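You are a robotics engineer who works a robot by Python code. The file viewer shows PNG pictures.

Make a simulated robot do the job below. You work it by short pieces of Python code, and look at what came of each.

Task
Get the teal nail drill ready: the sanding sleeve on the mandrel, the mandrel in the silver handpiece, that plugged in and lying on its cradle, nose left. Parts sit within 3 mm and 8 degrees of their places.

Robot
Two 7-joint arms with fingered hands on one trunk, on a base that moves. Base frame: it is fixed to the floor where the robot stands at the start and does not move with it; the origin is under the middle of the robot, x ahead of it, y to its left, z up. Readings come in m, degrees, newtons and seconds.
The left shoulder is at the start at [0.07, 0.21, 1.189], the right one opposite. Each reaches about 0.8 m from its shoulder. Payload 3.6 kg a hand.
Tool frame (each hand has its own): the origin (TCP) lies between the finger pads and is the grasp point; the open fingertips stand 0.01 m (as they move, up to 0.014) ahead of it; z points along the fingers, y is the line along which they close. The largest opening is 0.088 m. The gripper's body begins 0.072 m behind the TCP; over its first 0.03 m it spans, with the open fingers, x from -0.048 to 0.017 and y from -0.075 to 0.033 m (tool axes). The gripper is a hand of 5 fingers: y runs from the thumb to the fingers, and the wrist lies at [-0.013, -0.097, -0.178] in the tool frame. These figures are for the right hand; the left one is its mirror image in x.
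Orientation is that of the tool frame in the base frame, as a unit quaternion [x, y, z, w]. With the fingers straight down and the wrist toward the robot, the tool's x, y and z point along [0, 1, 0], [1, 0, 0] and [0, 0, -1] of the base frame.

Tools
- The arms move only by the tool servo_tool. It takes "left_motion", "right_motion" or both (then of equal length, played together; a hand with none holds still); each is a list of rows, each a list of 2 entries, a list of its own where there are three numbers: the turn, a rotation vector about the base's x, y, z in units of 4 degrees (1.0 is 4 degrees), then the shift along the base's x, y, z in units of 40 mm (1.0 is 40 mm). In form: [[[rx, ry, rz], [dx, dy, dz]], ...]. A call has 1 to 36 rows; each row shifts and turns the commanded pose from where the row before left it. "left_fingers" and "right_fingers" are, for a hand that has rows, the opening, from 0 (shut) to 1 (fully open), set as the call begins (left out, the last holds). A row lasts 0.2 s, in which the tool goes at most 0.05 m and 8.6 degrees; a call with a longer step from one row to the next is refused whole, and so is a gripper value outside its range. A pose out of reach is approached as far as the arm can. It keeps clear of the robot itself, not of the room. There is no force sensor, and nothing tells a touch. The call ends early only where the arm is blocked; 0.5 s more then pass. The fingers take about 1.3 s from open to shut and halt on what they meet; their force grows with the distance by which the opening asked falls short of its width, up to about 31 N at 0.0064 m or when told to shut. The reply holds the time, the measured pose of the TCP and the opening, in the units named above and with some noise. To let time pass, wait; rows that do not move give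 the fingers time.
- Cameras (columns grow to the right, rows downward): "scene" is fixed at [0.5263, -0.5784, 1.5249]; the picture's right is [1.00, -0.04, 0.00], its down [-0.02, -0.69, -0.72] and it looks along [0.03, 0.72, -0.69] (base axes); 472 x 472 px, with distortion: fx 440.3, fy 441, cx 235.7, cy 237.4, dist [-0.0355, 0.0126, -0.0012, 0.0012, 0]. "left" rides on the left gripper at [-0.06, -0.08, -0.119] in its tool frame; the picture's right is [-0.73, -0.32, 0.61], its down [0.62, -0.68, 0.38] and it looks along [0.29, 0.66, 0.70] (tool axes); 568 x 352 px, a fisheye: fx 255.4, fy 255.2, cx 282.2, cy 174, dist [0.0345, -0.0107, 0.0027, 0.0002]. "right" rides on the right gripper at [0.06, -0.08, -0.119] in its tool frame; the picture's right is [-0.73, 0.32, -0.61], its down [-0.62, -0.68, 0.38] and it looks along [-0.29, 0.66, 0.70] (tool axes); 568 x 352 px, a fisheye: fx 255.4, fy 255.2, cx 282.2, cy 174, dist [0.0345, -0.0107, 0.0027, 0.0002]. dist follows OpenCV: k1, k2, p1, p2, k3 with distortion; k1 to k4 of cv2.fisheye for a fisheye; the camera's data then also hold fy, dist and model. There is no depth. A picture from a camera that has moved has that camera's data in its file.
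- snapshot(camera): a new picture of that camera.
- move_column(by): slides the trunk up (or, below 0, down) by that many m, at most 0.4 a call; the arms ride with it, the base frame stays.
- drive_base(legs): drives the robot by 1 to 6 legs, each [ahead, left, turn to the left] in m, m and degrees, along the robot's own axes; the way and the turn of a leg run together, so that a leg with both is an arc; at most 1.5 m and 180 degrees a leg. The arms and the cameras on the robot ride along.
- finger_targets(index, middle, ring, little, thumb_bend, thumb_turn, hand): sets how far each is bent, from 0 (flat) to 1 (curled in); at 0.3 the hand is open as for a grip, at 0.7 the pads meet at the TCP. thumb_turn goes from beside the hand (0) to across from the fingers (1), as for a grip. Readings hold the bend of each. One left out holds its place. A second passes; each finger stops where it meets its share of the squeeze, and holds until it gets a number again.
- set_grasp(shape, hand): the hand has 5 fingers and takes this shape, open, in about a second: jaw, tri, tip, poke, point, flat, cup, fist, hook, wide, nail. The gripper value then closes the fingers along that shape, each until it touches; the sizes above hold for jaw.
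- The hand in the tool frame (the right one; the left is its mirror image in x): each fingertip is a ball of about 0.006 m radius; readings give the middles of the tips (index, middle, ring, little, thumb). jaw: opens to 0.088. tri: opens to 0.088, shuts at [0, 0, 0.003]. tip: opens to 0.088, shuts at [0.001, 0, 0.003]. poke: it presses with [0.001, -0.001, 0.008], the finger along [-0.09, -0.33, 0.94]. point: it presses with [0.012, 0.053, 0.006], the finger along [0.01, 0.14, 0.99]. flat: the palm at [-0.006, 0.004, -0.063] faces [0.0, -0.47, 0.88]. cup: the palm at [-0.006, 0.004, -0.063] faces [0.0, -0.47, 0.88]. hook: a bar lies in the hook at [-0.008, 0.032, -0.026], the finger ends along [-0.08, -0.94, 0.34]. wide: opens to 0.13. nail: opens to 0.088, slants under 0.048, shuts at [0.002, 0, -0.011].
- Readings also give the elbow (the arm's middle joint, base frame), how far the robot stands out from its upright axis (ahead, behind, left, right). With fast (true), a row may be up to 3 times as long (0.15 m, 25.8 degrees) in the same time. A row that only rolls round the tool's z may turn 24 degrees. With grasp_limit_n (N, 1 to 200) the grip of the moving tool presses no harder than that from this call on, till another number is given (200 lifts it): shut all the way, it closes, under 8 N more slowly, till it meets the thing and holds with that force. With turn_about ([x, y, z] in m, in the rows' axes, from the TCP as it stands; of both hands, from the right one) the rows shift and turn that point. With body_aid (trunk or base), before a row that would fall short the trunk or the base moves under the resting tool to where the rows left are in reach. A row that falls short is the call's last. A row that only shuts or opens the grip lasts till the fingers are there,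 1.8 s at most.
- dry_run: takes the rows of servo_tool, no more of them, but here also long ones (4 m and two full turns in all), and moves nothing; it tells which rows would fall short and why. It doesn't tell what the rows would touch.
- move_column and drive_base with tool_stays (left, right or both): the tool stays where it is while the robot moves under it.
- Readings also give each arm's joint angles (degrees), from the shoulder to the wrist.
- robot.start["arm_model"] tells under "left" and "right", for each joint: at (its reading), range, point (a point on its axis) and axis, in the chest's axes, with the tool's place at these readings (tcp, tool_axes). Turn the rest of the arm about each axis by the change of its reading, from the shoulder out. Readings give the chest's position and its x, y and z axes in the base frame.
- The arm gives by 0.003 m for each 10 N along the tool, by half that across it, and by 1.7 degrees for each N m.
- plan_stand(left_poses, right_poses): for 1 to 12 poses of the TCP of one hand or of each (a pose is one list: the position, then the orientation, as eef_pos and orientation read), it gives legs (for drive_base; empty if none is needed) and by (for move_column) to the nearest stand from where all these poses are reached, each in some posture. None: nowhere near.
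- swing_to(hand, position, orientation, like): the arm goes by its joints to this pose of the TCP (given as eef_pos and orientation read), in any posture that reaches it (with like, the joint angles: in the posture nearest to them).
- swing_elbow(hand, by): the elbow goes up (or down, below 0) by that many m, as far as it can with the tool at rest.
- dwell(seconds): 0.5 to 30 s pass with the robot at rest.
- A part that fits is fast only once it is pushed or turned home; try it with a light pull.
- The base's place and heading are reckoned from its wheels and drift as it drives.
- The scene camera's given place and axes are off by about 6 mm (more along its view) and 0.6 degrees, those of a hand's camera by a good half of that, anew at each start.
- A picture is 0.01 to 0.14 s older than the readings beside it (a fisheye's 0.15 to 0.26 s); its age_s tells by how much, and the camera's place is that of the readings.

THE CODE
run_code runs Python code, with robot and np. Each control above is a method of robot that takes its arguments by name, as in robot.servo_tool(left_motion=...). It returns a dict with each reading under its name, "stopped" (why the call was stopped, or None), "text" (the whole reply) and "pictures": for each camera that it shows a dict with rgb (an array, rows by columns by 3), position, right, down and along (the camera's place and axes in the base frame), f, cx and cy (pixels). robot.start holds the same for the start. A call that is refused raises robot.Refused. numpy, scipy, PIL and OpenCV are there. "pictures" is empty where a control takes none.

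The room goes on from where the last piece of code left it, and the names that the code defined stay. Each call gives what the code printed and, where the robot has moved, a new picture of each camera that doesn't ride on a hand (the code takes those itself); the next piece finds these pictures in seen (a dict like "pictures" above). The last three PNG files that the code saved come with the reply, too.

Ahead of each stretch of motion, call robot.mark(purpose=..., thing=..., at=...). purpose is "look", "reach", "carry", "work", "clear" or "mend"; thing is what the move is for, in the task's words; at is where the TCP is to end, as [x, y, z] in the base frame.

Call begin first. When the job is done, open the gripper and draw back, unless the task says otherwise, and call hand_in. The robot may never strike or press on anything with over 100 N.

Request:
begin()

```text
The code runs in /workdir/runs/start0.
time: 0.0
left_eef_pos: [0.5462, 0.1541, 1.0904]
left_orientation: [0.706, 0.708, -0.001, 0.0]
left_finger_gap: 0.0876
left_shape: jaw
left_bend: [0.3, 0.3, 0.3, 0.3, 0.3, 0.97]
left_fingertips: [[-0.0058, 0.0493, 0.0017], [0.0089, 0.0506, 0.0026], [0.0229, 0.0497, 0.0001], [0.0355, 0.0471, -0.0161], [-0.0004, -0.0501, 0.001]]
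left_joint angles: [99.4, 46.9, -86.8, 110.7, 66.2, -81.0, 65.2]
left_elbow: [0.298, 0.4151, 1.231]
right_eef_pos: [0.4874, -0.2329, 1.1184]
right_orientation: [0.708, 0.707, -0.001, -0.001]
right_finger_gap: 0.0876
right_shape: jaw
right_bend: [0.3, 0.3, 0.3, 0.3, 0.3, 0.97]
right_fingertips: [[0.0052, 0.0487, 0.0026], [-0.0086, 0.0503, 0.0035], [-0.0231, 0.0496, 0.0002], [-0.0359, 0.0478, -0.0167], [-0.0006, -0.0499, 0.001]]
right_joint angles: [-20.0, 134.8, 25.6, 122.7, 90.2, -45.2, 64.2]
right_elbow: [0.1737, -0.4192, 1.3923]
trunk travel left (down, up): [-0.725, 0.215]
robot x, y, heading: [0.0017, 0.0001, 0.1]
stands out: [0.611, 0.267, 0.478, 0.497]
chest position: [0.0026, 0.0006, 1.1898]
chest axes: [[1.0, 0.0, -0.0026], [0.0, 1.0, 0.0002], [0.0026, -0.0002, 1.0]]
at 0 s; pictures: scene
```

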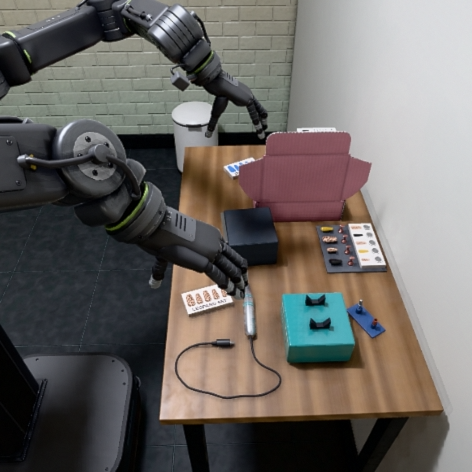

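```python
from PIL import Image
import cv2, json
print(robot.start.keys())
print(robot.start['arm_model'])
P={}
for c in ['scene','left','right']:
    r=robot.snapshot(camera=c)
    p=r['pictures'][c]; P[c]=p
    print(c,{k:v for k,v in p.items() if k!='rgb'})
    im=Image.fromarray(p['rgb'])
    if c=='scene':
        im.crop((150,180,440,430)).resize((1160,1000),Image.LANCZOS).save('scene.png')
    else:
        im.resize((1136,704),Image.LANCZOS).save(c+'.png')
print(r['text'])
```

```text
dict_keys(['stopped', 'text', 'time', 'left_eef_pos', 'left_orientation', 'left_finger_gap', 'left_shape', 'left_bend', 'left_fingertips', 'left_joint angles', 'left_elbow', 'right_eef_pos', 'right_orientation', 'right_finger_gap', 'right_shape', 'right_bend', 'right_fingertips', 'right_joint angles', 'right_elbow', 'trunk travel left (down, up)', 'robot x, y, heading', 'stands out', 'chest position', 'chest axes', 'pictures', 'arm_model'])
{'left': {'at': [99.42, 46.93, -86.76, 110.66, 66.2, -80.95, 65.15], 'range': [[-66.0, 170.0], [-23.0, 147.0], [-147.0, 147.0], [2.0, 144.0], [-164.0, 164.0], [-81.0, 81.0], [-172.0, 172.0]], 'point': [[0.0669, 0.1426, 0.0003], [0.0669, 0.2105, 0.0003], [0.1289, 0.2777, 0.0107], [0.2941, 0.4147, 0.0402], [0.3595, 0.3442, 0.0568], [0.444, 0.1668, 0.0817], [0.4772, 0.1668, 0.0379]], 'axis': [[0.0, -1.0, 0.0002], [-0.1662, 0.0002, 0.9861], [-0.6735, -0.7305, -0.1134], [0.2066, -0.0388, -0.9776], [-0.4265, 0.8957, -0.1257], [-0.7223, -0.4209, -0.5487], [-0.6047, -0.0006, 0.7965]], 'slides': [False, False, False, False, False, False, False], 'tcp': [0.5415, 0.1543, -0.0958], 'tool_axes': [[-0.001, 1.0, 0.0001], [1.0, 0.001, 0.0036], [0.0036, 0.0001, -1.0]]}, 'right': {'at': [-20.04, 134.78, 25.58, 122.73, 90.16, -45.23, 64.24], 'range': [[-66.0, 170.0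], [-23.0, 147.0], [-147.0, 147.0], [2.0, 144.0], [-164.0, 164.0], [-81.0, 81.0], [-172.0, 172.0]], 'point': [[0.0669, -0.1422, 0.0003], [0.0669, -0.2101, 0.0004], [0.0889, -0.2754, 0.0613], [0.1681, -0.419, 0.203], [0.2516, -0.3719, 0.1841], [0.3846, -0.2453, 0.1101], [0.4179, -0.2453, 0.0663]], 'axis': [[0.0, -1.0, 0.0002], [-0.9403, 0.0001, 0.3402], [0.2397, -0.7097, 0.6625], [-0.1882, 0.6355, 0.7488], [0.6716, 0.6396, -0.374], [0.7171, -0.4343, 0.545], [0.6052, 0.0002, -0.7961]], 'slides': [False, False, False, False, False, False, False], 'tcp': [0.4822, -0.2326, -0.0674], 'tool_axes': [[-0.0003, 1.0, 0.0], [1.0, 0.0003, 0.0042], [0.0042, 0.0, -1.0]]}}
scene {'position': array([ 0.5263, -0.5784,  1.5249]), 'right': array([ 0.9994, -0.036 ,  0.    ]), 'down': array([-0.0249, -0.6895, -0.7239]), 'along': array([ 0.0261,  0.7234, -0.6899]), 'f': 440.3, 'cx': 235.7, 'cy': 237.4, 'fy': 441.0, 'dist': array([-0.0355,  0.0126, -0.0012,  0.0012,  0.    ]), 'model': 'radial', 'age_s': 0.098}
left {'position': array([0.4684, 0.0935, 1.2098]), 'right': array([-0.3227, -0.7268, -0.6064]), 'down': array([-0.6841,  0.6218, -0.3813]), 'along': array([ 0.6542,  0.2918, -0.6978]), 'f': 255.4, 'cx': 282.2, 'cy': 174.0, 'fy': 255.2, 'dist': array([ 0.0345, -0.0107,  0.0027,  0.0002]), 'model': 'fisheye', 'age_s': 0.236}
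right {'position': array([ 0.4095, -0.1716,  1.2381]), 'right': array([ 0.3242, -0.7261,  0.6063]), 'down': array([-0.6813, -0.624 , -0.3829]), 'along': array([ 0.6564, -0.2889, -0.6969]), 'f': 255.4, 'cx': 282.2, 'cy': 174.0, 'fy': 255.2, 'dist': array([ 0.0345, -0.0107,  0.0027,  0.0002]), 'model': 'fisheye', 'age_s': 0.235}
taken
at 0 s; pictures: scene.png, left.png, right.png
```

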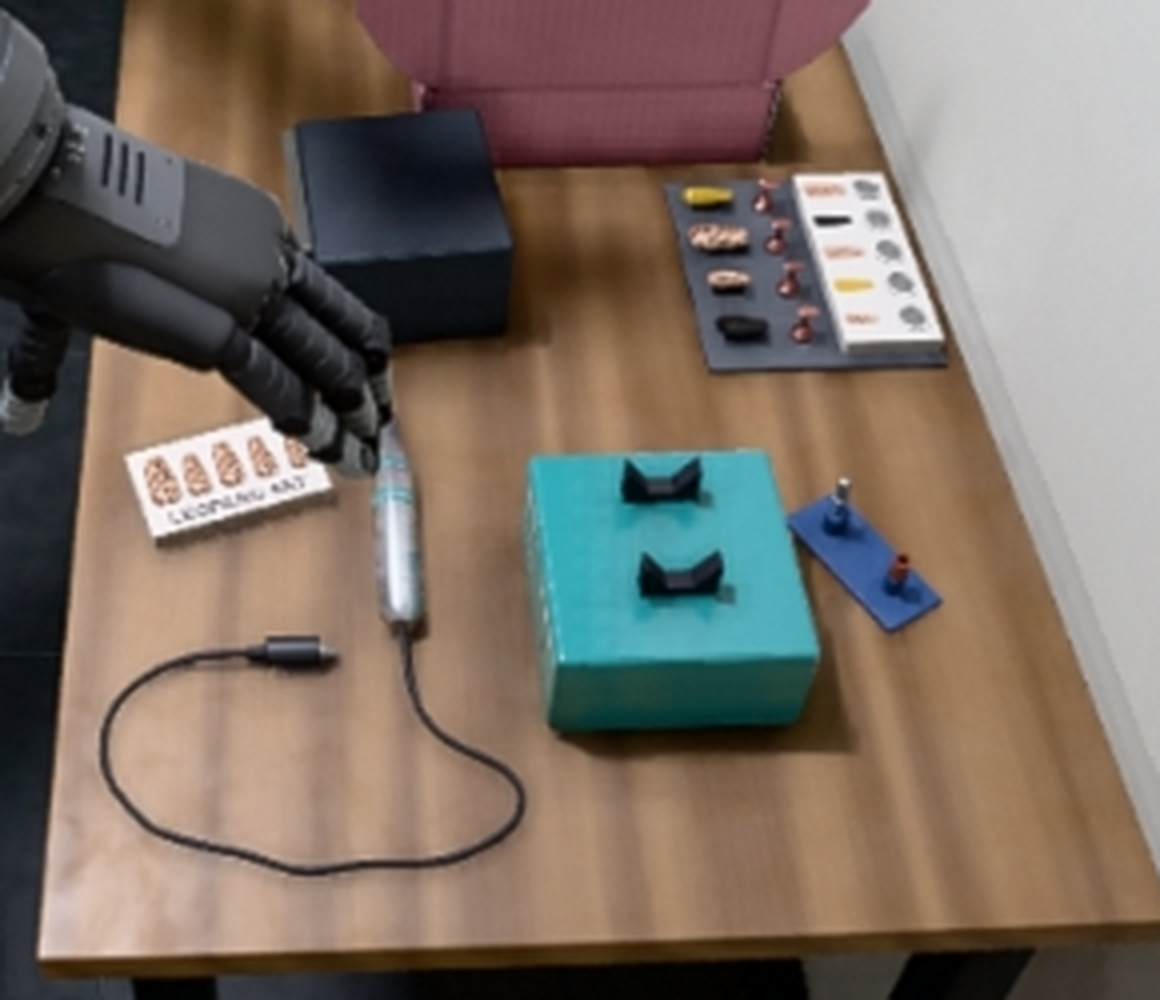

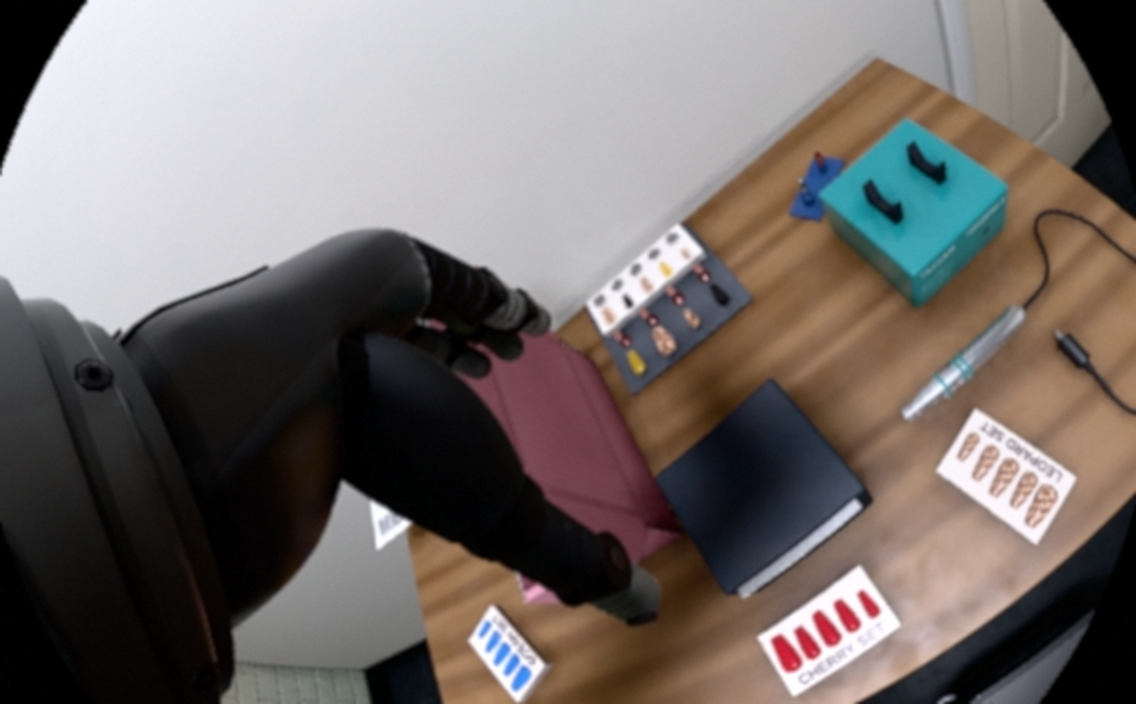

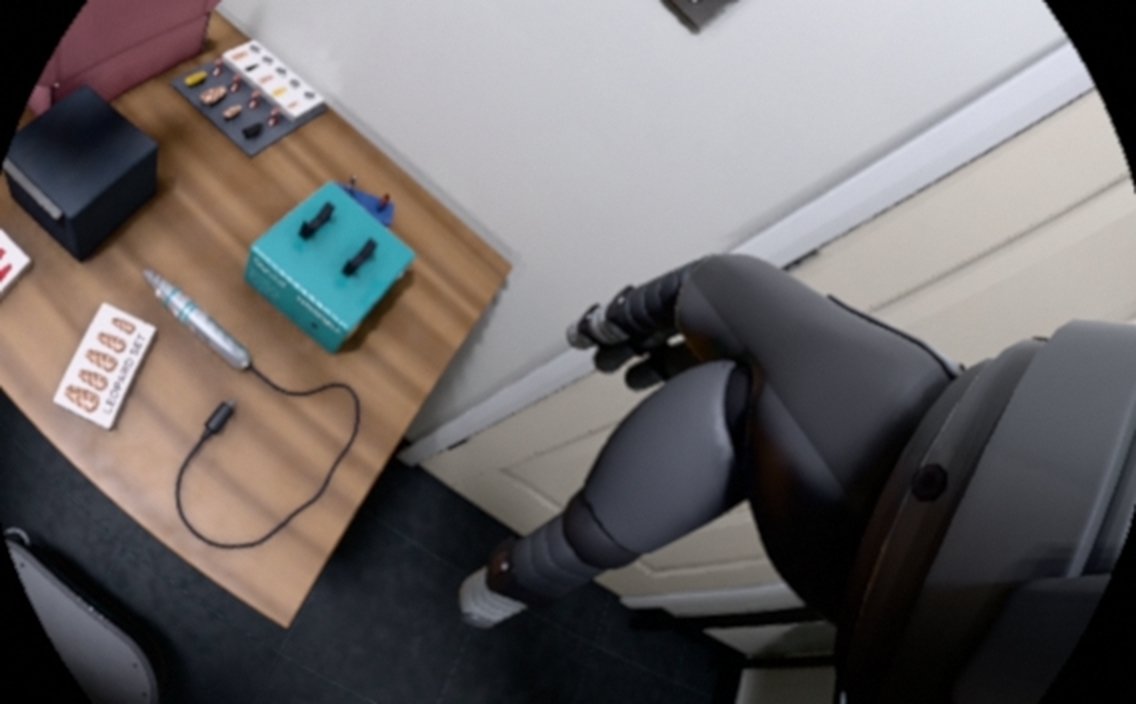

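```python
from scipy.spatial.transform import Rotation as Rot
from scipy.optimize import least_squares
from PIL import ImageDraw
def Kmat(p): return np.array([[p['f'],0,p['cx']],[0,p['fy'],p['cy']],[0,0,1.]])
def Rc(p):
    M=np.array([p['right'],p['down'],p['along']]).T
    U,_,V=np.linalg.svd(M); return U@V
def ray(p,uv):
    uv=np.array(uv,float).reshape(1,1,2)
    if p['model']=='fisheye':
        n=cv2.fisheye.undistortPoints(uv,Kmat(p),np.array(p['dist'],float))
    else:
        n=cv2.undistortPoints(uv,Kmat(p),np.array(p['dist'],float))
    d=Rc(p)@np.array([n[0,0,0],n[0,0,1],1.]); return np.array(p['position'],float),d/np.linalg.norm(d)
def proj(p,X):
    X=np.atleast_2d(np.array(X,float))
    c=(X-p['position'])@Rc(p)
    if p['model']=='fisheye':
        r=np.hypot(c[:,0],c[:,1]); th=np.arctan2(r,c[:,2]); k=p['dist']
        td=th*(1+k[0]*th**2+k[1]*th**4+k[2]*th**6+k[3]*th**8)
        s=td/np.maximum(r,1e-12)
        uv=np.stack([p['f']*c[:,0]*s+p['cx'],p['fy']*c[:,1]*s+p['cy']],1)
    else:
        uv=cv2.projectPoints(c,np.zeros(3),np.zeros(3),Kmat(p),np.array(p['dist'],float))[0].reshape(-1,2)
    return uv if len(uv)>1 else uv[0]
def onz(p,uv,z):
    o,d=ray(p,uv); return o+d*(z-o[2])/d[2]
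def tri(obs):
    A=np.zeros((3,3));b=np.zeros(3)
    for p,uv in obs:
        o,d=ray(p,uv);M=np.eye(3)-np.outer(d,d);A+=M;b+=M@o
    X=np.linalg.solve(A,b)
    return X,[np.round(proj(p,X)-np.array(uv),1).tolist() for p,uv in obs]
def crop(p,box,s,name=None,pts=None,grid=10,gain=None):
    rgb=p['rgb']
    if gain is not None:
        rgb=(255*(rgb/255.)**gain).astype(np.uint8)
    x0,y0,x1,y1=box
    im=Image.fromarray(rgb).crop(box).resize(((x1-x0)*s,(y1-y0)*s),Image.BICUBIC)
    d=ImageDraw.Draw(im)
    if grid:
        for x in range((x0//grid+1)*grid,x1,grid):
            X=(x-x0+.5)*s; d.line([X,0,X,6],fill='yellow'); d.text((X-8,7),str(x),fill='yellow')
        for y in range((y0//grid+1)*grid,y1,grid):
            Y=(y-y0+.5)*s; d.line([0,Y,6,Y],fill='yellow'); d.text((8,Y-5),str(y),fill='yellow')
    if pts is not None:
        for u,v in np.atleast_2d(pts):
            X=(u-x0+.5)*s;Y=(v-y0+.5)*s
            d.ellipse([X-2,Y-2,X+2,Y+2],outline='red')
    if name: im.save(name)
    return im
np.set_printoptions(precision=4,suppress=True)
P0=dict(P)
crop(P['scene'],(270,280,400,380),9,'a.png')
crop(P['right'],(60,75,220,225),7,'b.png')
crop(P['left'],(385,50,568,220),6,'c.png')
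```

```text
at 0 s; pictures: a.png, b.png, c.png
```

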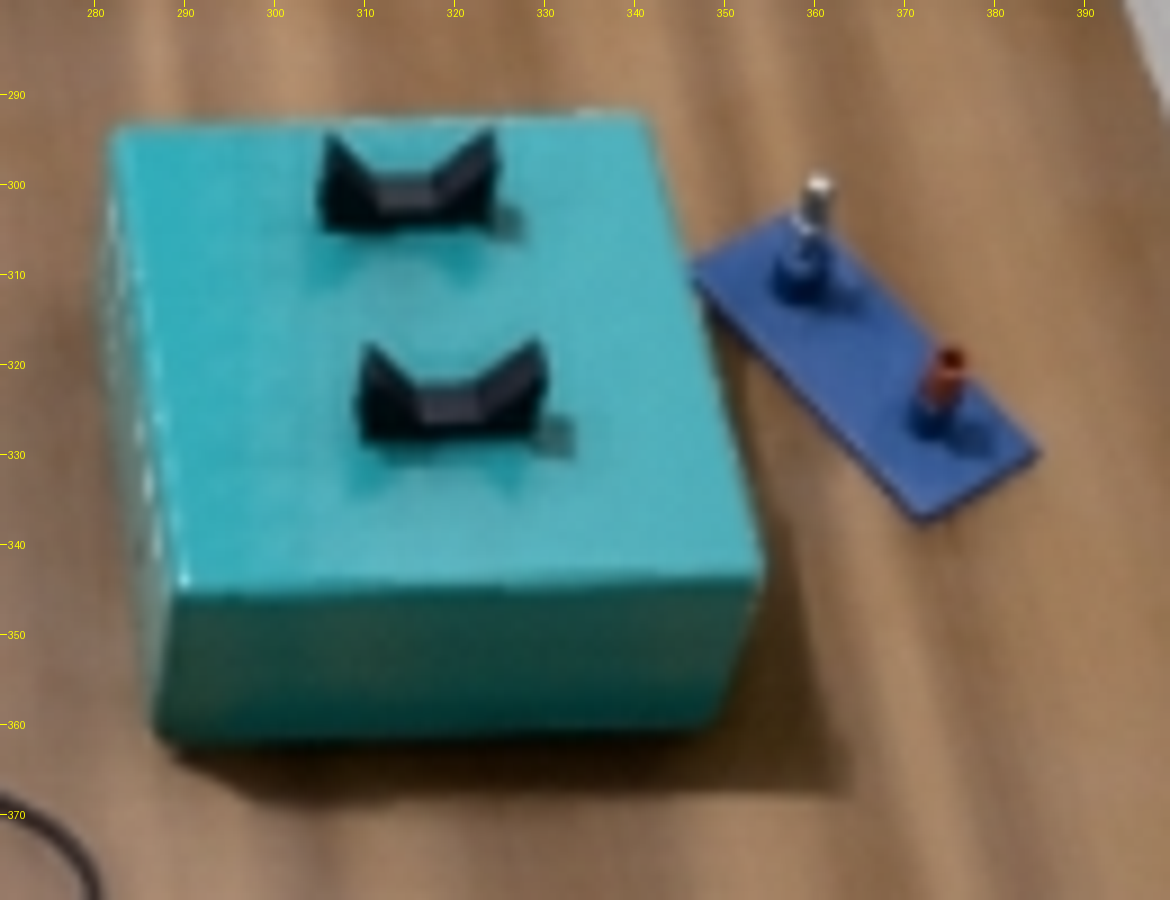

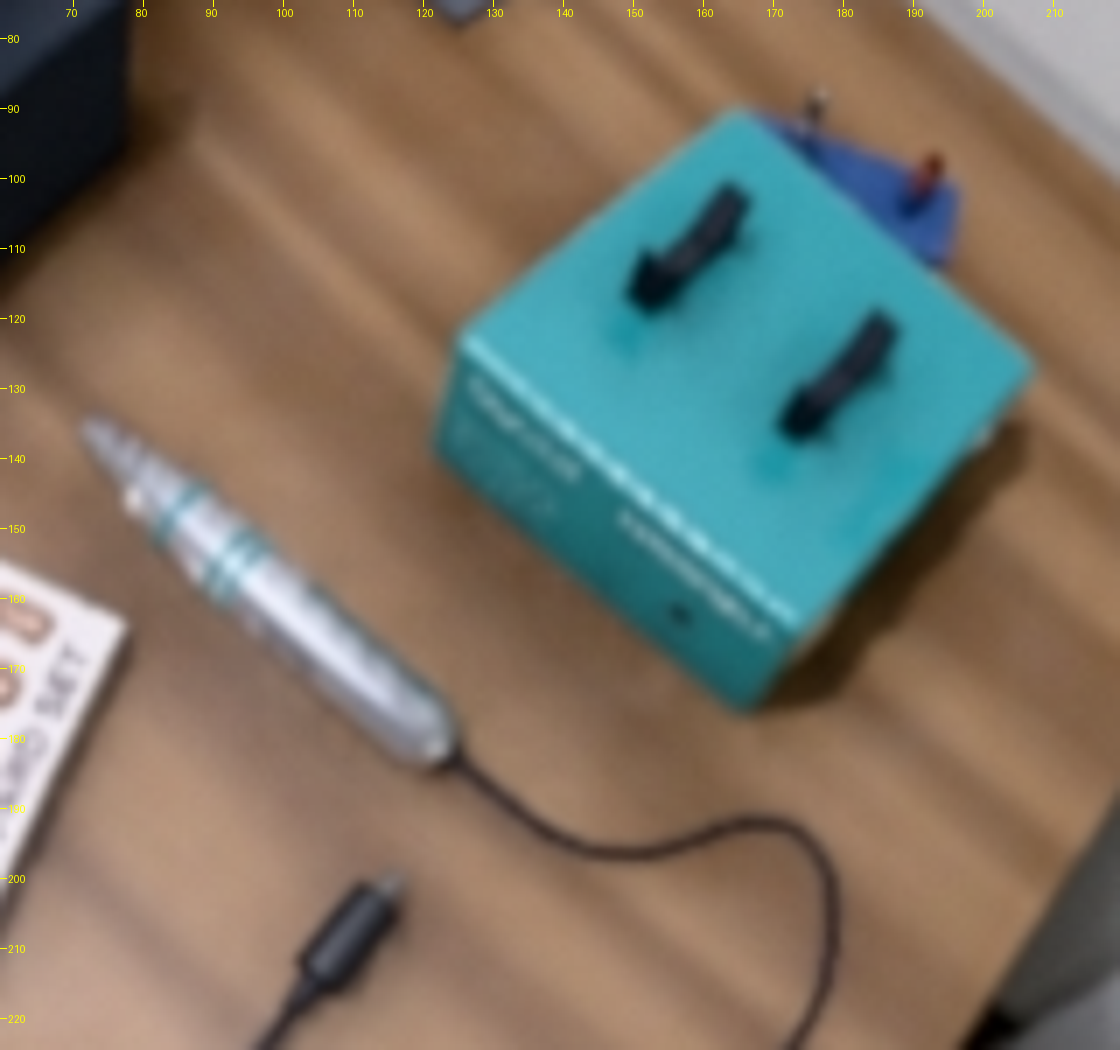

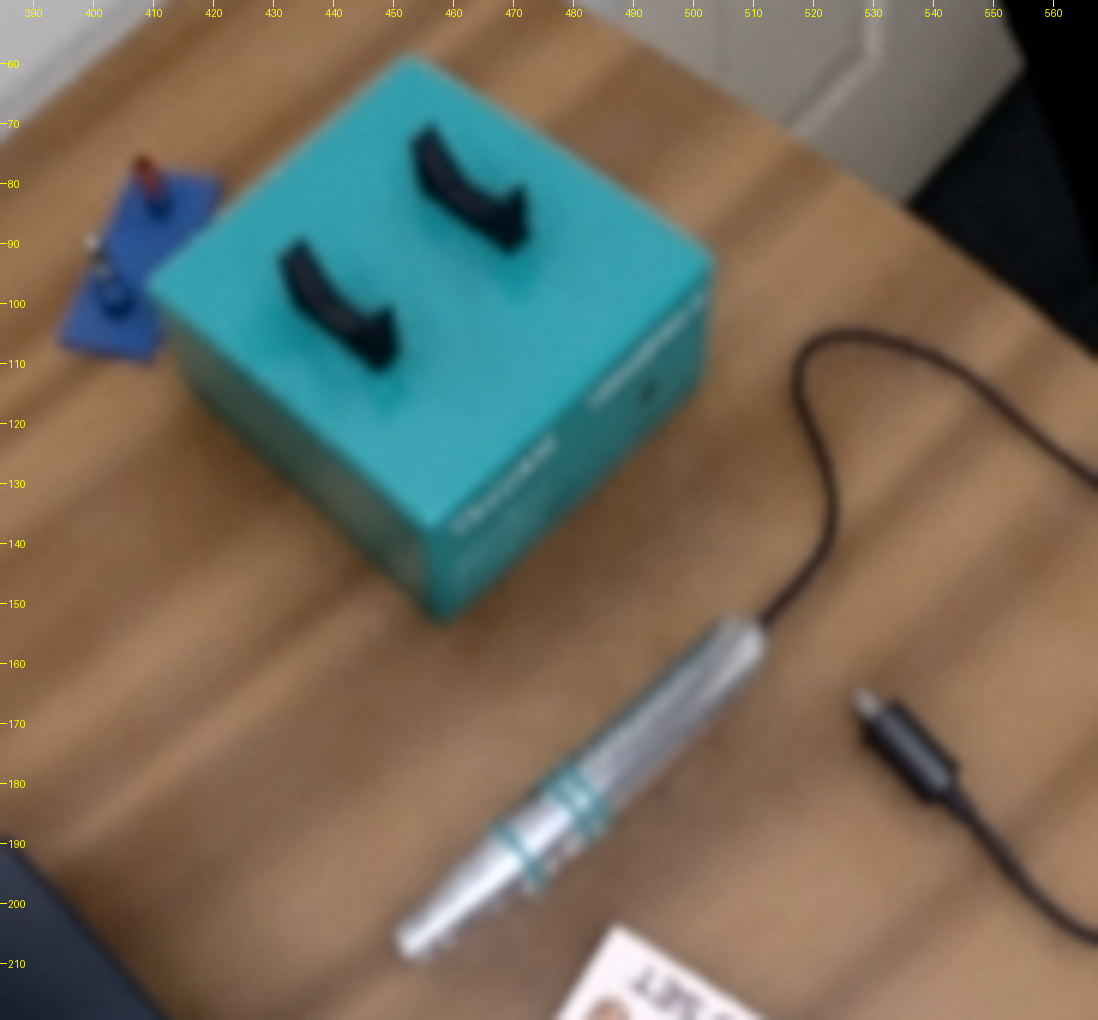

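```python
def snap(c,n=4):
    acc=None;pos=[];R=[]
    for i in range(n):
        r=robot.snapshot(camera=c);p=r['pictures'][c]
        acc=p['rgb'].astype(float) if acc is None else acc+p['rgb']
        pos.append(p['position']);R.append(Rc(p))
    q=dict(p);q['rgb']=(acc/n).round().astype(np.uint8);q['position']=np.mean(pos,0)
    M=np.mean(R,0);q['right'],q['down'],q['along']=M[:,0],M[:,1],M[:,2]
    q['spread']=np.std(pos,0)
    return q
S0=snap('scene',6);L0=snap('left',6);R0=snap('right',6)
print(S0['spread'],L0['spread'],R0['spread'])
pts={
'box_far_left(+x+y)':[(S0,(341,291.5)),(R0,(165,89.5)),(L0,(408.5,97))],
'box_near_left(-x+y)':[(S0,(281.5,293.3)),(R0,(125,122.5)),(L0,(456.5,137))],
'box_near_right(-x-y)':[(S0,(289,345.5)),(R0,(173,164.5)),(L0,(503.5,93))],
'box_far_right':[(S0,(354.5,343)),(R0,(207.5,127)),(L0,(453,58))],
'box_bot_near_right':[(S0,(286.7,362)),(R0,(166,177)),(L0,(501.5,113))],
'box_bot_near_left':[(R0,(121,139)),(L0,(458,154))],
'mandrel_top':[(S0,(360.5,299.8)),(R0,(177,88)),(L0,(399.8,89.5))],
'sleeve_top':[(S0,(375.2,319.2)),(R0,(193,97.5)),(L0,(408.3,76.5))],
'socket':[(R0,(156.7,162.3)),(L0,(492.7,114.7))],
'hp_nose':[(R0,(72,135)),(L0,(452,207))],
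'hp_tail':[(S0,(250.5,336.5)),(R0,(124,182.5)),(L0,(511,154.5))],
'plug_tip':[(S0,(234.5,343.7)),(R0,(116,200)),(L0,(527.5,165))],
'plug_back':[(S0,(216.5,343)),(R0,(104.5,214)),(L0,(542,181))],
}
for k,v in pts.items(): print(k,*tri(v))
crop(S0,(165,275,295,405),9,'a.png')
crop(S0,(340,285,395,345),18,'b.png',grid=5)
```

```text
[0. 0. 0.] [0. 0. 0.] [0. 0. 0.]
box_far_left(+x+y) [ 0.751  -0.0319  0.8467] [[-1.7, 0.8], [2.0, -1.3], [-0.5, 1.2]]
box_near_left(-x+y) [ 0.6329 -0.0333  0.8491] [[-1.5, 0.6], [1.6, -1.2], [-0.6, 0.7]]
box_near_right(-x-y) [ 0.6332 -0.1481  0.8461] [[-2.0, -0.2], [2.6, -0.4], [-1.1, 1.2]]
box_far_right [ 0.7499 -0.1497  0.8472] [[-2.4, 0.5], [2.9, -1.2], [-0.7, 1.8]]
box_bot_near_right [ 0.6339 -0.1486  0.7901] [[-1.8, 0.0], [2.0, -0.7], [-0.7, 0.9]]
box_bot_near_left [ 0.6304 -0.0332  0.794 ] [[0.9, -0.9], [0.7, 1.2]]
mandrel_top [ 0.7922 -0.0394  0.8282] [[-1.5, 0.7], [2.0, -1.2], [-0.3, 1.3]]
sleeve_top [ 0.8143 -0.0775  0.8154] [[-1.8, 0.4], [2.4, -0.9], [-0.5, 1.5]]
socket [ 0.6282 -0.1187  0.8212] [[1.0, -0.9], [0.8, 1.2]]
hp_nose [0.5659 0.035  0.8035] [[1.0, -0.8], [0.7, 1.3]]
hp_tail [ 0.5684 -0.0964  0.799 ] [[-2.0, 0.3], [1.7, -0.9], [-1.0, 0.4]]
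plug_tip [ 0.5371 -0.1062  0.793 ] [[-2.0, -0.4], [2.6, -0.7], [-1.0, 1.1]]
plug_back [ 0.503  -0.1053  0.7954] [[-1.7, -0.2], [1.6, -0.4], [-1.0, 0.2]]
at 0 s; pictures: a.png, b.png
```

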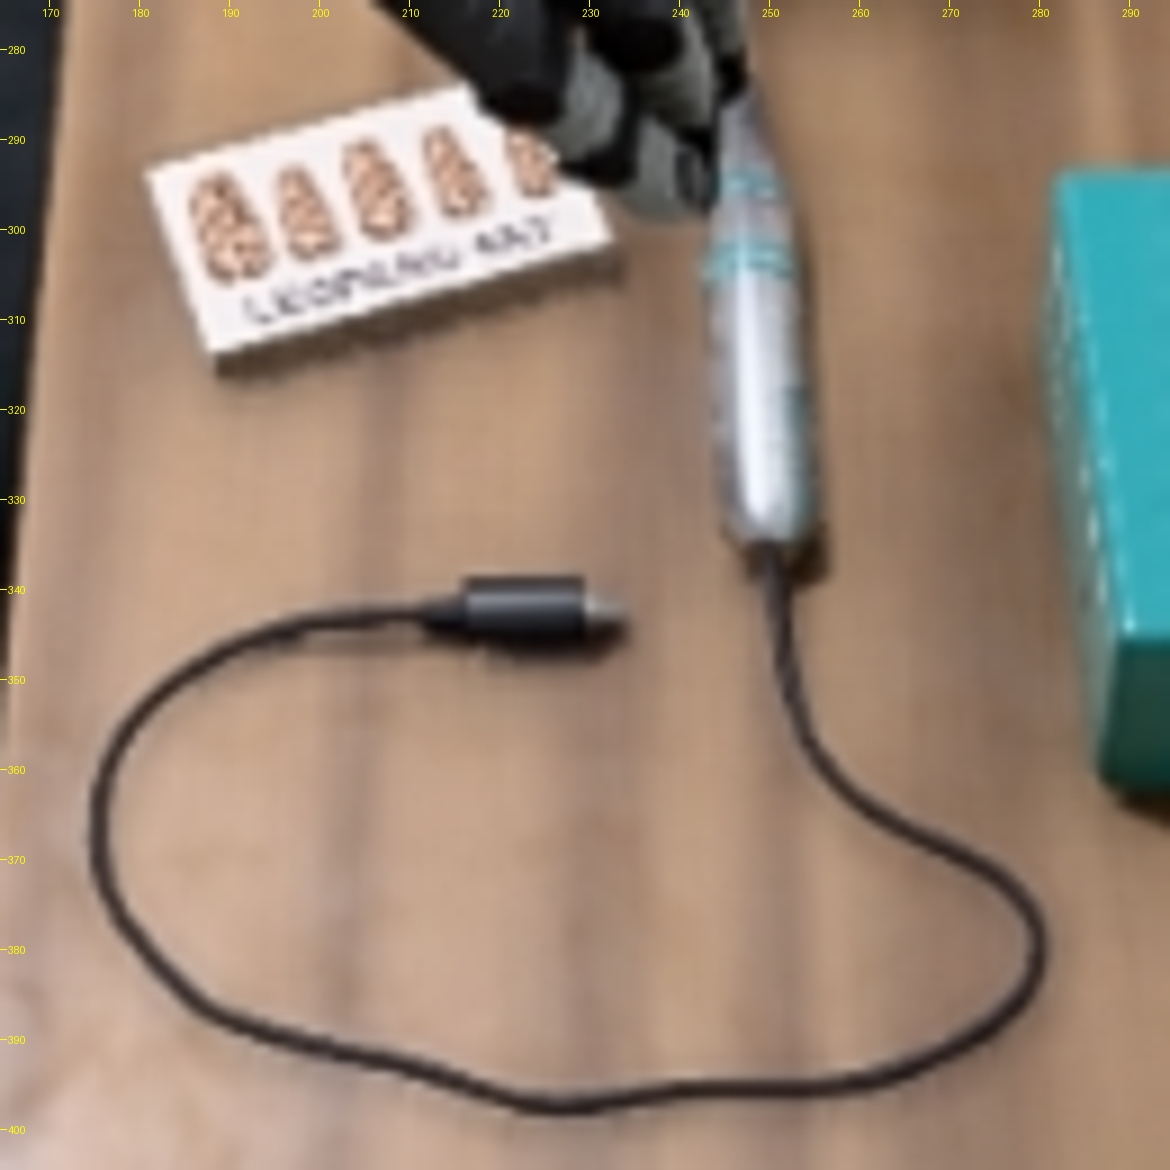

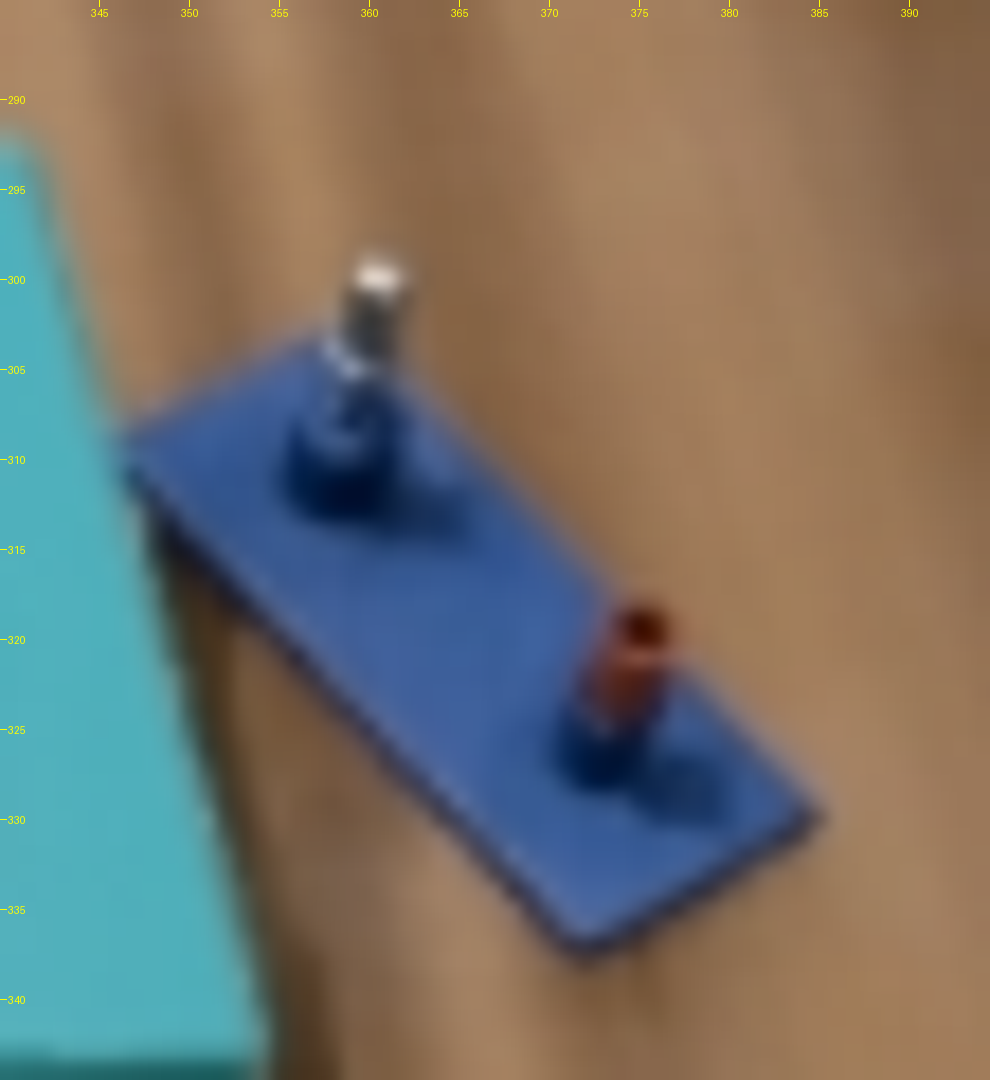

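```python
print('same frames?',np.abs(S0['rgb'].astype(int)-P0['scene']['rgb']).mean())
zt=0.788
for n,uv in dict(near_right=(160,420),far_right=(443,410),near_left=(186,147),far_edge=(390,270),leo1=(181,293.5),leo2=(188,314),leo3=(232.5,301.5),blk_b=(276,263),pink_b1=(275,221),pink_b2=(341,220),card1=(327,272),card2=(386,271)).items():
    print(n,onz(S0,uv,zt))
print('table corner',tri([(S0,(160,419.5)),(R0,(144,313))]),tri([(S0,(443,410)),(R0,(256,133.5)),(L0,(439,29))]))
print('black box top',tri([(S0,(277.5,242.5)),(R0,(78.5,71)),(L0,(385,190))]))
crop(S0,(0,280,472,472),2,'a.png',grid=20,gain=0.55)
crop(R0,(0,150,284,352),4,'b.png',grid=20,gain=0.6)
crop(L0,(140,90,400,352),4,'c.png',grid=20,gain=0.55)
AM=robot.start['arm_model']
def fk(hand,q):
    m=AM[hand];T=np.eye(4);T[:3,:3]=np.array(m['tool_axes']).T;T[:3,3]=m['tcp']
    M=np.eye(4);ptsj=[]
    for i in range(7):
        a=np.array(m['axis'][i]);a=a/np.linalg.norm(a);p=np.array(m['point'][i])
        ptsj.append(M[:3,:3]@p+M[:3,3])
        R=Rot.from_rotvec(a*np.radians(q[i]-m['at'][i])).as_matrix()
        A=np.eye(4);A[:3,:3]=R;A[:3,3]=p-R@p
        M=M@A
    return M@T,np.array(ptsj)
print(fk('left',AM['left']['at'])[0])
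```

```text
same frames? 0.6179842358517668
near_right [ 0.4091 -0.2504  0.788 ]
far_right [ 0.8973 -0.2518  0.788 ]
near_left [0.4148 0.6046 0.788 ]
far_edge [0.8984 0.075  0.788 ]
leo1 [0.4307 0.0246 0.788 ]
leo2 [ 0.4479 -0.03    0.788 ]
leo3 [ 0.5404 -0.0008  0.788 ]
blk_b [0.6432 0.1062 0.788 ]
pink_b1 [0.6554 0.2505 0.788 ]
pink_b2 [0.823  0.2483 0.788 ]
card1 [0.7548 0.0745 0.788 ]
card2 [0.8885 0.0724 0.788 ]
table corner (array([ 0.4064, -0.2467,  0.781 ]), [[-0.9, 0.2], [0.2, -0.9]]) (array([ 0.8946, -0.2502,  0.7828]), [[-2.8, 0.5], [2.5, -0.6], [-1.0, 1.4]])
black box top (array([0.6395, 0.1039, 0.8556]), [[-1.1, 0.0], [1.4, -0.1], [-0.9, 0.4]])
[[-0.001   1.      0.0036  0.5415]
 [ 1.      0.001   0.0001  0.1543]
 [ 0.0001  0.0036 -1.     -0.0958]
 [ 0.      0.      0.      1.    ]]
at 0 s; pictures: a.png, b.png, c.png
```

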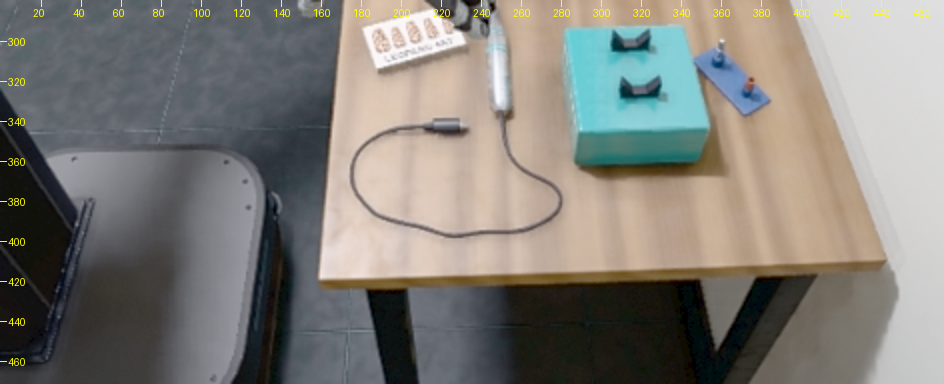

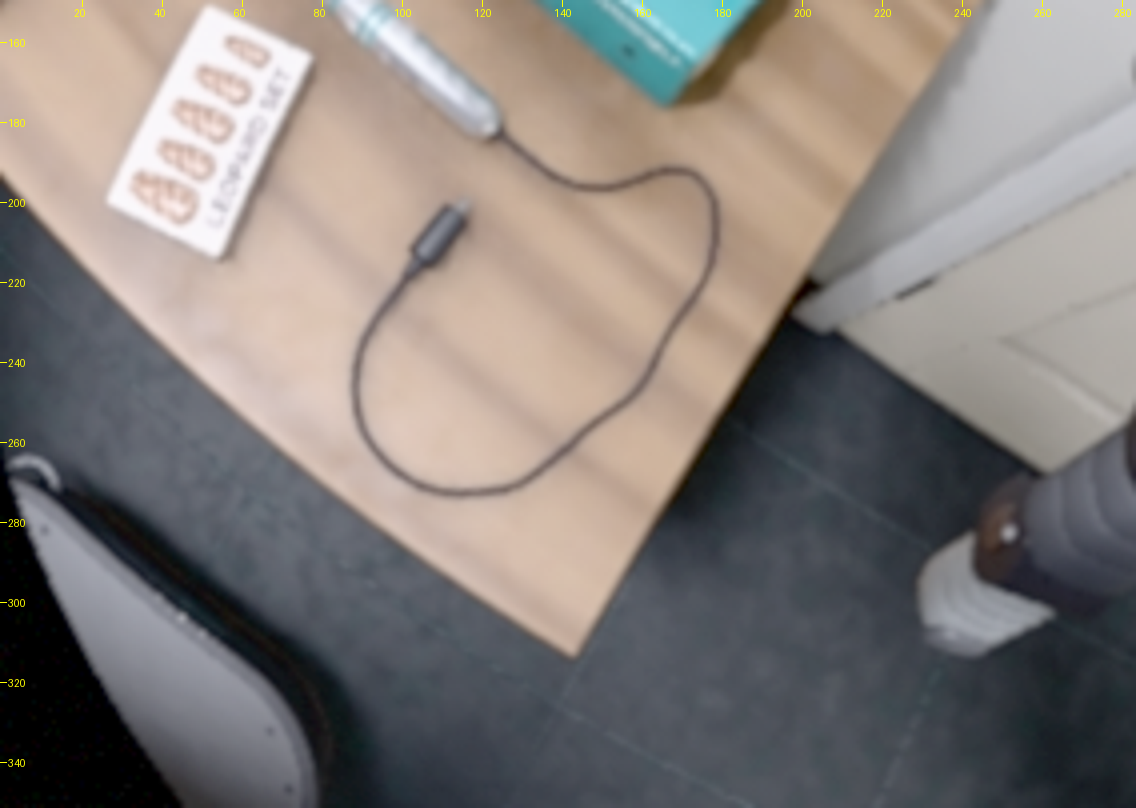

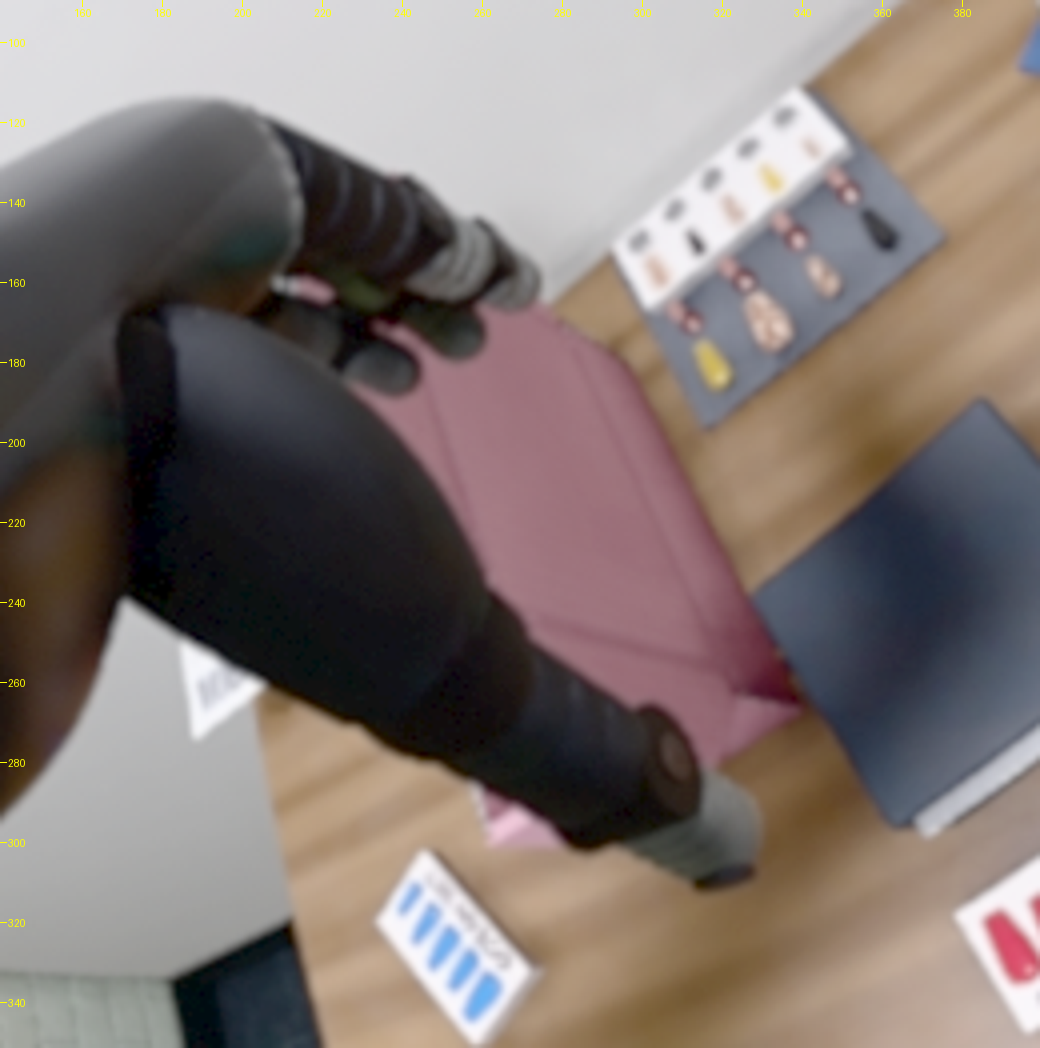

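```python
def ony(p,uv,y):
    o,d=ray(p,uv); return o+d*(y-o[1])/d[1]
def onx(p,uv,x):
    o,d=ray(p,uv); return o+d*(x-o[0])/d[0]
for uv in [(268,133),(350,133),(239,168),(372,165),(252,201)]:
    print(uv,ony(S0,uv,0.25),ony(S0,uv,0.21))
print('base front',onz(S0,(133,400),0.25),onz(S0,(133,400),0.3),onz(S0,(140,400),0.1), tri([(S0,(124,383)),(R0,(11,282))]))
print('leg',ony(S0,(184,425),-0.21),ony(S0,(188,470),-0.21))
R_down=np.array([[0,1,0],[1,0,0],[0,0,-1.]]).T
def rv(ax,deg): 
    ax=np.array(ax,float);return Rot.from_rotvec(ax/np.linalg.norm(ax)*np.radians(deg)).as_matrix()
X_,Y_,Z_=np.eye(3)
def ik(hand,pos,R,chest,q0=None,w=0.02):
    m=AM[hand];lo,hi=np.array(m['range']).T
    q0=np.array(m['at'] if q0 is None else q0,float)
    tp=np.array(pos)-np.array(chest)
    mid=(lo+hi)/2;half=(hi-lo)/2
    def f(q):
        T,_=fk(hand,q)
        return np.r_[(T[:3,3]-tp)*100,Rot.from_matrix(T[:3,:3]@R.T).as_rotvec()*20,w*((q-mid)/half)**3*3]
    s=least_squares(f,np.clip(q0,lo+.01,hi-.01),bounds=(lo,hi),max_nfev=80)
    T,pj=fk(hand,s.x)
    return s.x,np.linalg.norm(T[:3,3]-tp),np.degrees(Rot.from_matrix(T[:3,:3]@R.T).magnitude()),np.min(np.minimum(s.x-lo,hi-s.x)),pj[3]+chest
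def show(n,hand,pos,R,chest,q0=None):
    q,e,a,mg,el=ik(hand,pos,R,chest,q0)
    print(f'{n:28s}',np.round(q).astype(int),f'e={e*1000:.0f}mm a={a:.0f} margin={mg:.0f} elbow',np.round(el,2)); return q
for chest in [np.array([0.14,0,1.19]),np.array([0.14,0,1.10]),np.array([0.14,-0.08,1.15])]:
    print('chest',chest)
    for yaw in [0,-25,-45]:
        show(f'L sleeve yaw{yaw}','left',[0.814,-0.078,0.81],rv(Z_,yaw)@R_down,chest)
    show('R hp','right',[0.567,-0.045,0.798],R_down,chest)
    show('R cradle','right',[0.69,-0.09,0.87],R_down,chest)
    show('R tilt45','right',[0.57,-0.08,0.90],rv(X_,45)@R_down,chest)
    show('L tilt45','left',[0.57,-0.01,0.97],rv(X_,-45)@R_down,chest)
    show('L tilt90','left',[0.57,0.03,0.92],rv(X_,-90)@R_down,chest)
    for t in [0,25,45]:
        show(f'R plug y=-Y t{t}','right',[0.52,-0.106,0.795],rv(Y_,-t)@rv(Z_,-90)@R_down,chest)
        show(f'R plug y=+Y t{t}','right',[0.52,-0.106,0.795],rv(Y_,-t)@rv(Z_,90)@R_down,chest)
        show(f'L plug y=-Y t{t}','left',[0.52,-0.106,0.795],rv(Y_,-t)@rv(Z_,-90)@R_down,chest)
```

```text
(268, 133) [0.625  0.25   1.0392] [0.6202 0.21   1.0627]
(350, 133) [0.802  0.25   1.0358] [0.7886 0.21   1.0594]
(239, 168) [0.5636 0.25   0.9512] [0.5618 0.21   0.9789]
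(372, 165) [0.8678 0.25   0.9522] [0.8513 0.21   0.9798]
(252, 201) [0.5955 0.25   0.8547] [0.5922 0.21   0.8871]
base front [0.2361 0.0537 0.25  ] [0.2474 0.0289 0.3   ] [0.2258 0.1273 0.1   ] (array([0.2001, 0.1083, 0.2544]), [[-0.5, 0.0], [0.2, -0.4]])
leg [ 0.4384 -0.21    0.6715] [ 0.4269 -0.21    0.4218]
chest [0.14 0.   1.19]
L sleeve yaw0                [ 67 -21 -87  11  45 -42  51] e=9mm a=2 margin=2 elbow [0.46 0.07 1.09]
L sleeve yaw-25              [ 68 -17 -90  11  73 -33   9] e=6mm a=1 margin=6 elbow [0.47 0.09 1.09]
L sleeve yaw-45              [ 67 -15 -76  11  83 -36 -28] e=13mm a=3 margin=8 elbow [0.48 0.11 1.09]
R hp                         [-66 147  31 129  25 -40 128] e=105mm a=14 margin=0 elbow [ 0.46 -0.36  1.28]
R cradle                     [-66 147  38 113  41 -37 109] e=62mm a=9 margin=0 elbow [ 0.46 -0.36  1.28]
R tilt45                     [-66 147  19 128 146  40  18] e=5mm a=1 margin=0 elbow [ 0.46 -0.37  1.27]
L tilt45                     [ 53  45 -74 132  26 -56 106] e=0mm a=0 margin=12 elbow [0.4  0.41 1.06]
L tilt90                     [ 23  50 -65 111  58  14  75] e=0mm a=0 margin=33 elbow [0.3  0.43 1.  ]
R plug y=-Y t0               [-66 147  35 126  82 -59 172] e=104mm a=24 margin=0 elbow [ 0.46 -0.36  1.28]
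R plug y=+Y t0               [-66 147  19 120  52   7  19] e=56mm a=3 margin=0 elbow [ 0.46 -0.37  1.27]
L plug y=-Y t0               [ 56  16 -90  94  65 -47 -14] e=0mm a=0 margin=34 elbow [0.46 0.27 1.02]
R plug y=-Y t25              [-66 147  35 125  75 -58 172] e=107mm a=33 margin=0 elbow [ 0.46 -0.36  1.28]
R plug y=+Y t25              [-66 147  15 128 135  21 -81] e=56mm a=4 margin=0 elbow [ 0.46 -0.37  1.27]
L plug y=-Y t25              [ 45  19 -88 107  23 -52  -3] e=0mm a=0 margin=29 elbow [0.42 0.28 0.98]
R plug y=-Y t45              [-66 147  36 124  68 -59 172] e=116mm a=46 margin=0 elbow [ 0.46 -0.36  1.28]
R plug y=+Y t45              [-66 147  11 133 -46 -36  86] e=71mm a=10 margin=0 elbow [ 0.46 -0.37  1.27]
L plug y=-Y t45              [ 23  17 -76 109  -7 -52 -17] e=0mm a=0 margin=29 elbow [0.33 0.27 0.92]
chest [0.14 0.   1.1 ]
L sleeve yaw0                [ 77 -12 -89  32  50 -57  56] e=0mm a=0 margin=11 elbow [0.49 0.12 1.04]
L sleeve yaw-25              [ 76  -6 -83  36  61 -49  24] e=0mm a=0 margin=17 elbow [0.5  0.15 1.03]
L sleeve yaw-45              [ 75 -10 -76  23  80 -47 -17] e=0mm a=0 margin=13 elbow [0.5  0.13 1.03]
R hp                         [-66 147  43 132  38 -52 119] e=52mm a=10 margin=0 elbow [ 0.46 -0.36  1.19]
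R cradle                     [-66 147  51 111  57 -50  94] e=20mm a=4 margin=0 elbow [ 0.46 -0.36  1.19]
R tilt45                     [-63 125  39 136   8 -28 150] e=0mm a=0 margin=3 elbow [ 0.39 -0.45  1.17]
L tilt45                     [ 82  47 -85 136  42 -57 117] e=0mm a=0 margin=8 elbow [0.44 0.41 1.07]
L tilt90                     [  9  45 -36 125  64 -11  69] e=0mm a=0 margin=19 elbow [0.27 0.41 0.88]
R plug y=-Y t0               [-66 147  48 126  89 -76 172] e=64mm a=18 margin=0 elbow [ 0.46 -0.36  1.19]
R plug y=+Y t0               [-66 141  33 120 135 -14 -61] e=0mm a=0 margin=0 elbow [ 0.44 -0.39  1.18]
L plug y=-Y t0               [ 72  18 -94 104  73 -48  -3] e=0mm a=0 margin=33 elbow [0.49 0.28 1.01]
R plug y=-Y t25              [-66 147  48 127  79 -76 172] e=71mm a=28 margin=0 elbow [ 0.46 -0.36  1.19]
R plug y=+Y t25              [-66 139  27 134  -7 -22  60] e=0mm a=0 margin=0 elbow [ 0.44 -0.4   1.17]
L plug y=-Y t25              [ 70  18 -99 118  33 -55  15] e=0mm a=0 margin=26 elbow [0.49 0.28 1.  ]
R plug y=-Y t45              [-66 147  49 128  70 -77 172] e=86mm a=40 margin=0 elbow [ 0.46 -0.36  1.19]
R plug y=+Y t45              [-66 147  16 140 -34 -48  73] e=10mm a=2 margin=0 elbow [ 0.46 -0.37  1.18]
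L plug y=-Y t45              [ 44  18 -86 122   3 -67  -4] e=0mm a=0 margin=14 elbow [0.42 0.28 0.89]
chest [ 0.14 -0.08  1.15]
L sleeve yaw0                [ 72   3 -89  48  44 -55  59] e=0mm a=0 margin=26 elbow [0.5  0.12 1.05]
L sleeve yaw-25              [ 69   7 -80  47  57 -46  21] e=0mm a=0 margin=30 elbow [0.5  0.14 1.04]
L sleeve yaw-45              [ 69   4 -74  37  78 -45 -19] e=0mm a=0 margin=27 elbow [0.5  0.13 1.05]
R hp                         [-66 147  41 131  35 -42 122] e=127mm a=19 margin=0 elbow [ 0.46 -0.44  1.24]
R cradle                     [-66 147  48 115  48 -40 105] e=86mm a=14 margin=0 elbow [ 0.46 -0.44  1.24]
R tilt45                     [-66 147  38 131  -2 -36 172] e=22mm a=3 margin=0 elbow [ 0.46 -0.44  1.24]
L tilt45                     [ 55  62 -67 137  43 -48  97] e=0mm a=0 margin=7 elbow [0.35 0.39 1.07]
L tilt90                     [ 30  67 -70 115  50  21  93] e=0mm a=0 margin=29 elbow [0.29 0.4  1.03]
R plug y=-Y t0               [-66 147  46 127  88 -62 172] e=123mm a=29 margin=0 elbow [ 0.46 -0.44  1.24]
R plug y=+Y t0               [-66 147  31 124 101  -2 -23] e=67mm a=5 margin=0 elbow [ 0.46 -0.44  1.24]
L plug y=-Y t0               [ 61  32 -90 109  72 -48 -16] e=0mm a=0 margin=33 elbow [0.45 0.27 1.02]
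R plug y=-Y t25              [-66 147  46 127  78 -62 172] e=125mm a=37 margin=0 elbow [ 0.46 -0.44  1.24]
R plug y=+Y t25              [ -66  147   29  132  164   19 -104] e=68mm a=5 margin=0 elbow [ 0.46 -0.45  1.24]
L plug y=-Y t25              [ 50  34 -87 122  29 -51  -4] e=0mm a=0 margin=22 elbow [0.42 0.28 0.98]
R plug y=-Y t45              [-66 147  47 128  70 -63 172] e=133mm a=47 margin=0 elbow [ 0.46 -0.44  1.24]
R plug y=+Y t45              [-66 147  25 136 -28 -33  73] e=79mm a=11 margin=0 elbow [ 0.46 -0.45  1.23]
L plug y=-Y t45              [ 23  32 -71 125   1 -53 -21] e=0mm a=0 margin=19 elbow [0.32 0.27 0.9 ]
at 0 s; pictures: none, as the robot has not moved
```

```python
last=robot.snapshot(camera='scene')
def pose(h,r=None):
    r=r or last
    return np.array(r[h+'_eef_pos']),Rot.from_quat(r[h+'_orientation']).as_matrix()
def seg(p0,R0_,p1,R1,n):
    w=Rot.from_matrix(R1@R0_.T).as_rotvec(degrees=True)
    return [[(w/n/4).tolist(),((np.array(p1)-p0)/n/0.04).tolist()] for i in range(n)]
def nrows(p0,R0_,p1,R1,v=0.04,w=7.5):
    return int(max(1,np.ceil(np.linalg.norm(np.array(p1)-p0)/v),np.ceil(np.degrees(Rot.from_matrix(R1@R0_.T).magnitude())/w)))
def dry(h,wps,off=np.zeros(3),v=0.06,w=12):
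    p,R=pose(h);rows=[]
    for p1,R1 in wps:
        p1=np.array(p1)-off
        rows+=seg(p,R,p1,R1,nrows(p,R,p1,R1,v,w));p,R=p1,R1
    r=robot.dry_run(**{h+'_motion':rows});print(len(rows),r['text']);return r
off=np.array([0.12,-0.08,-0.09])
r=dry('right',[([0.567,-0.045,0.90],R_down),([0.567,-0.045,0.798],R_down)],off)
print({k:v for k,v in r.items() if k!='text'})
r=dry('left',[([0.80,-0.07,0.90],rv(Z_,-25)@R_down),([0.814,-0.078,0.81],rv(Z_,-25)@R_down)],off)
rng=np.random.default_rng(0)
def multi(n,hand,pos,R,chest,k=12,top=3):
    lo,hi=np.array(AM[hand]['range']).T;res=[]
    for i in range(k):
        q,e,a,mg,el=ik(hand,pos,R,chest,lo+(hi-lo)*rng.uniform(.15,.85,7))
        if e<0.002 and a<1 and not any(np.abs(q-x[1]).max()<25 for x in res): res.append((mg,q,el))
    res.sort(key=lambda x:-x[0])
    print(n)
    for mg,q,el in res[:top]: print('    ',np.round(q).astype(int),f'margin {mg:.0f}',np.round(el,2))
    return res
chest=np.array([0.1226,-0.08,1.10])
multi('R start','right',pose('right')[0]+off,R_down,chest,20,6)
multi('R hp','right',[0.567,-0.045,0.798],R_down,chest)
multi('R tilt45','right',[0.57,-0.10,0.90],rv(X_,45)@R_down,chest)
multi('R cradle','right',[0.69,-0.09,0.87],R_down,chest)
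multi('L plug idx fwd t45','left',[0.52,-0.106,0.795],rv(Y_,-45)@rv(Z_,90)@R_down,chest)
multi('L sleeve','left',[0.814,-0.078,0.81],rv(Z_,-25)@R_down,chest);
```

```text
Traceback (most recent call last):
  File "code6", line 18, in <module>
    r=dry('right',[([0.567,-0.045,0.90],R_down),([0.567,-0.045,0.798],R_down)],off)
  File "code6", line 12, in dry
    p,R=pose(h);rows=[]
        ~~~~^^^
  File "code6", line 5, in pose
    return np.array(r[h+'_eef_pos']),Rot.from_quat(r[h+'_orientation']).as_matrix()
                    ~^^^^^^^^^^^^^^
KeyError: 'right_eef_pos'
at 0 s; pictures: none, as the robot has not moved
```

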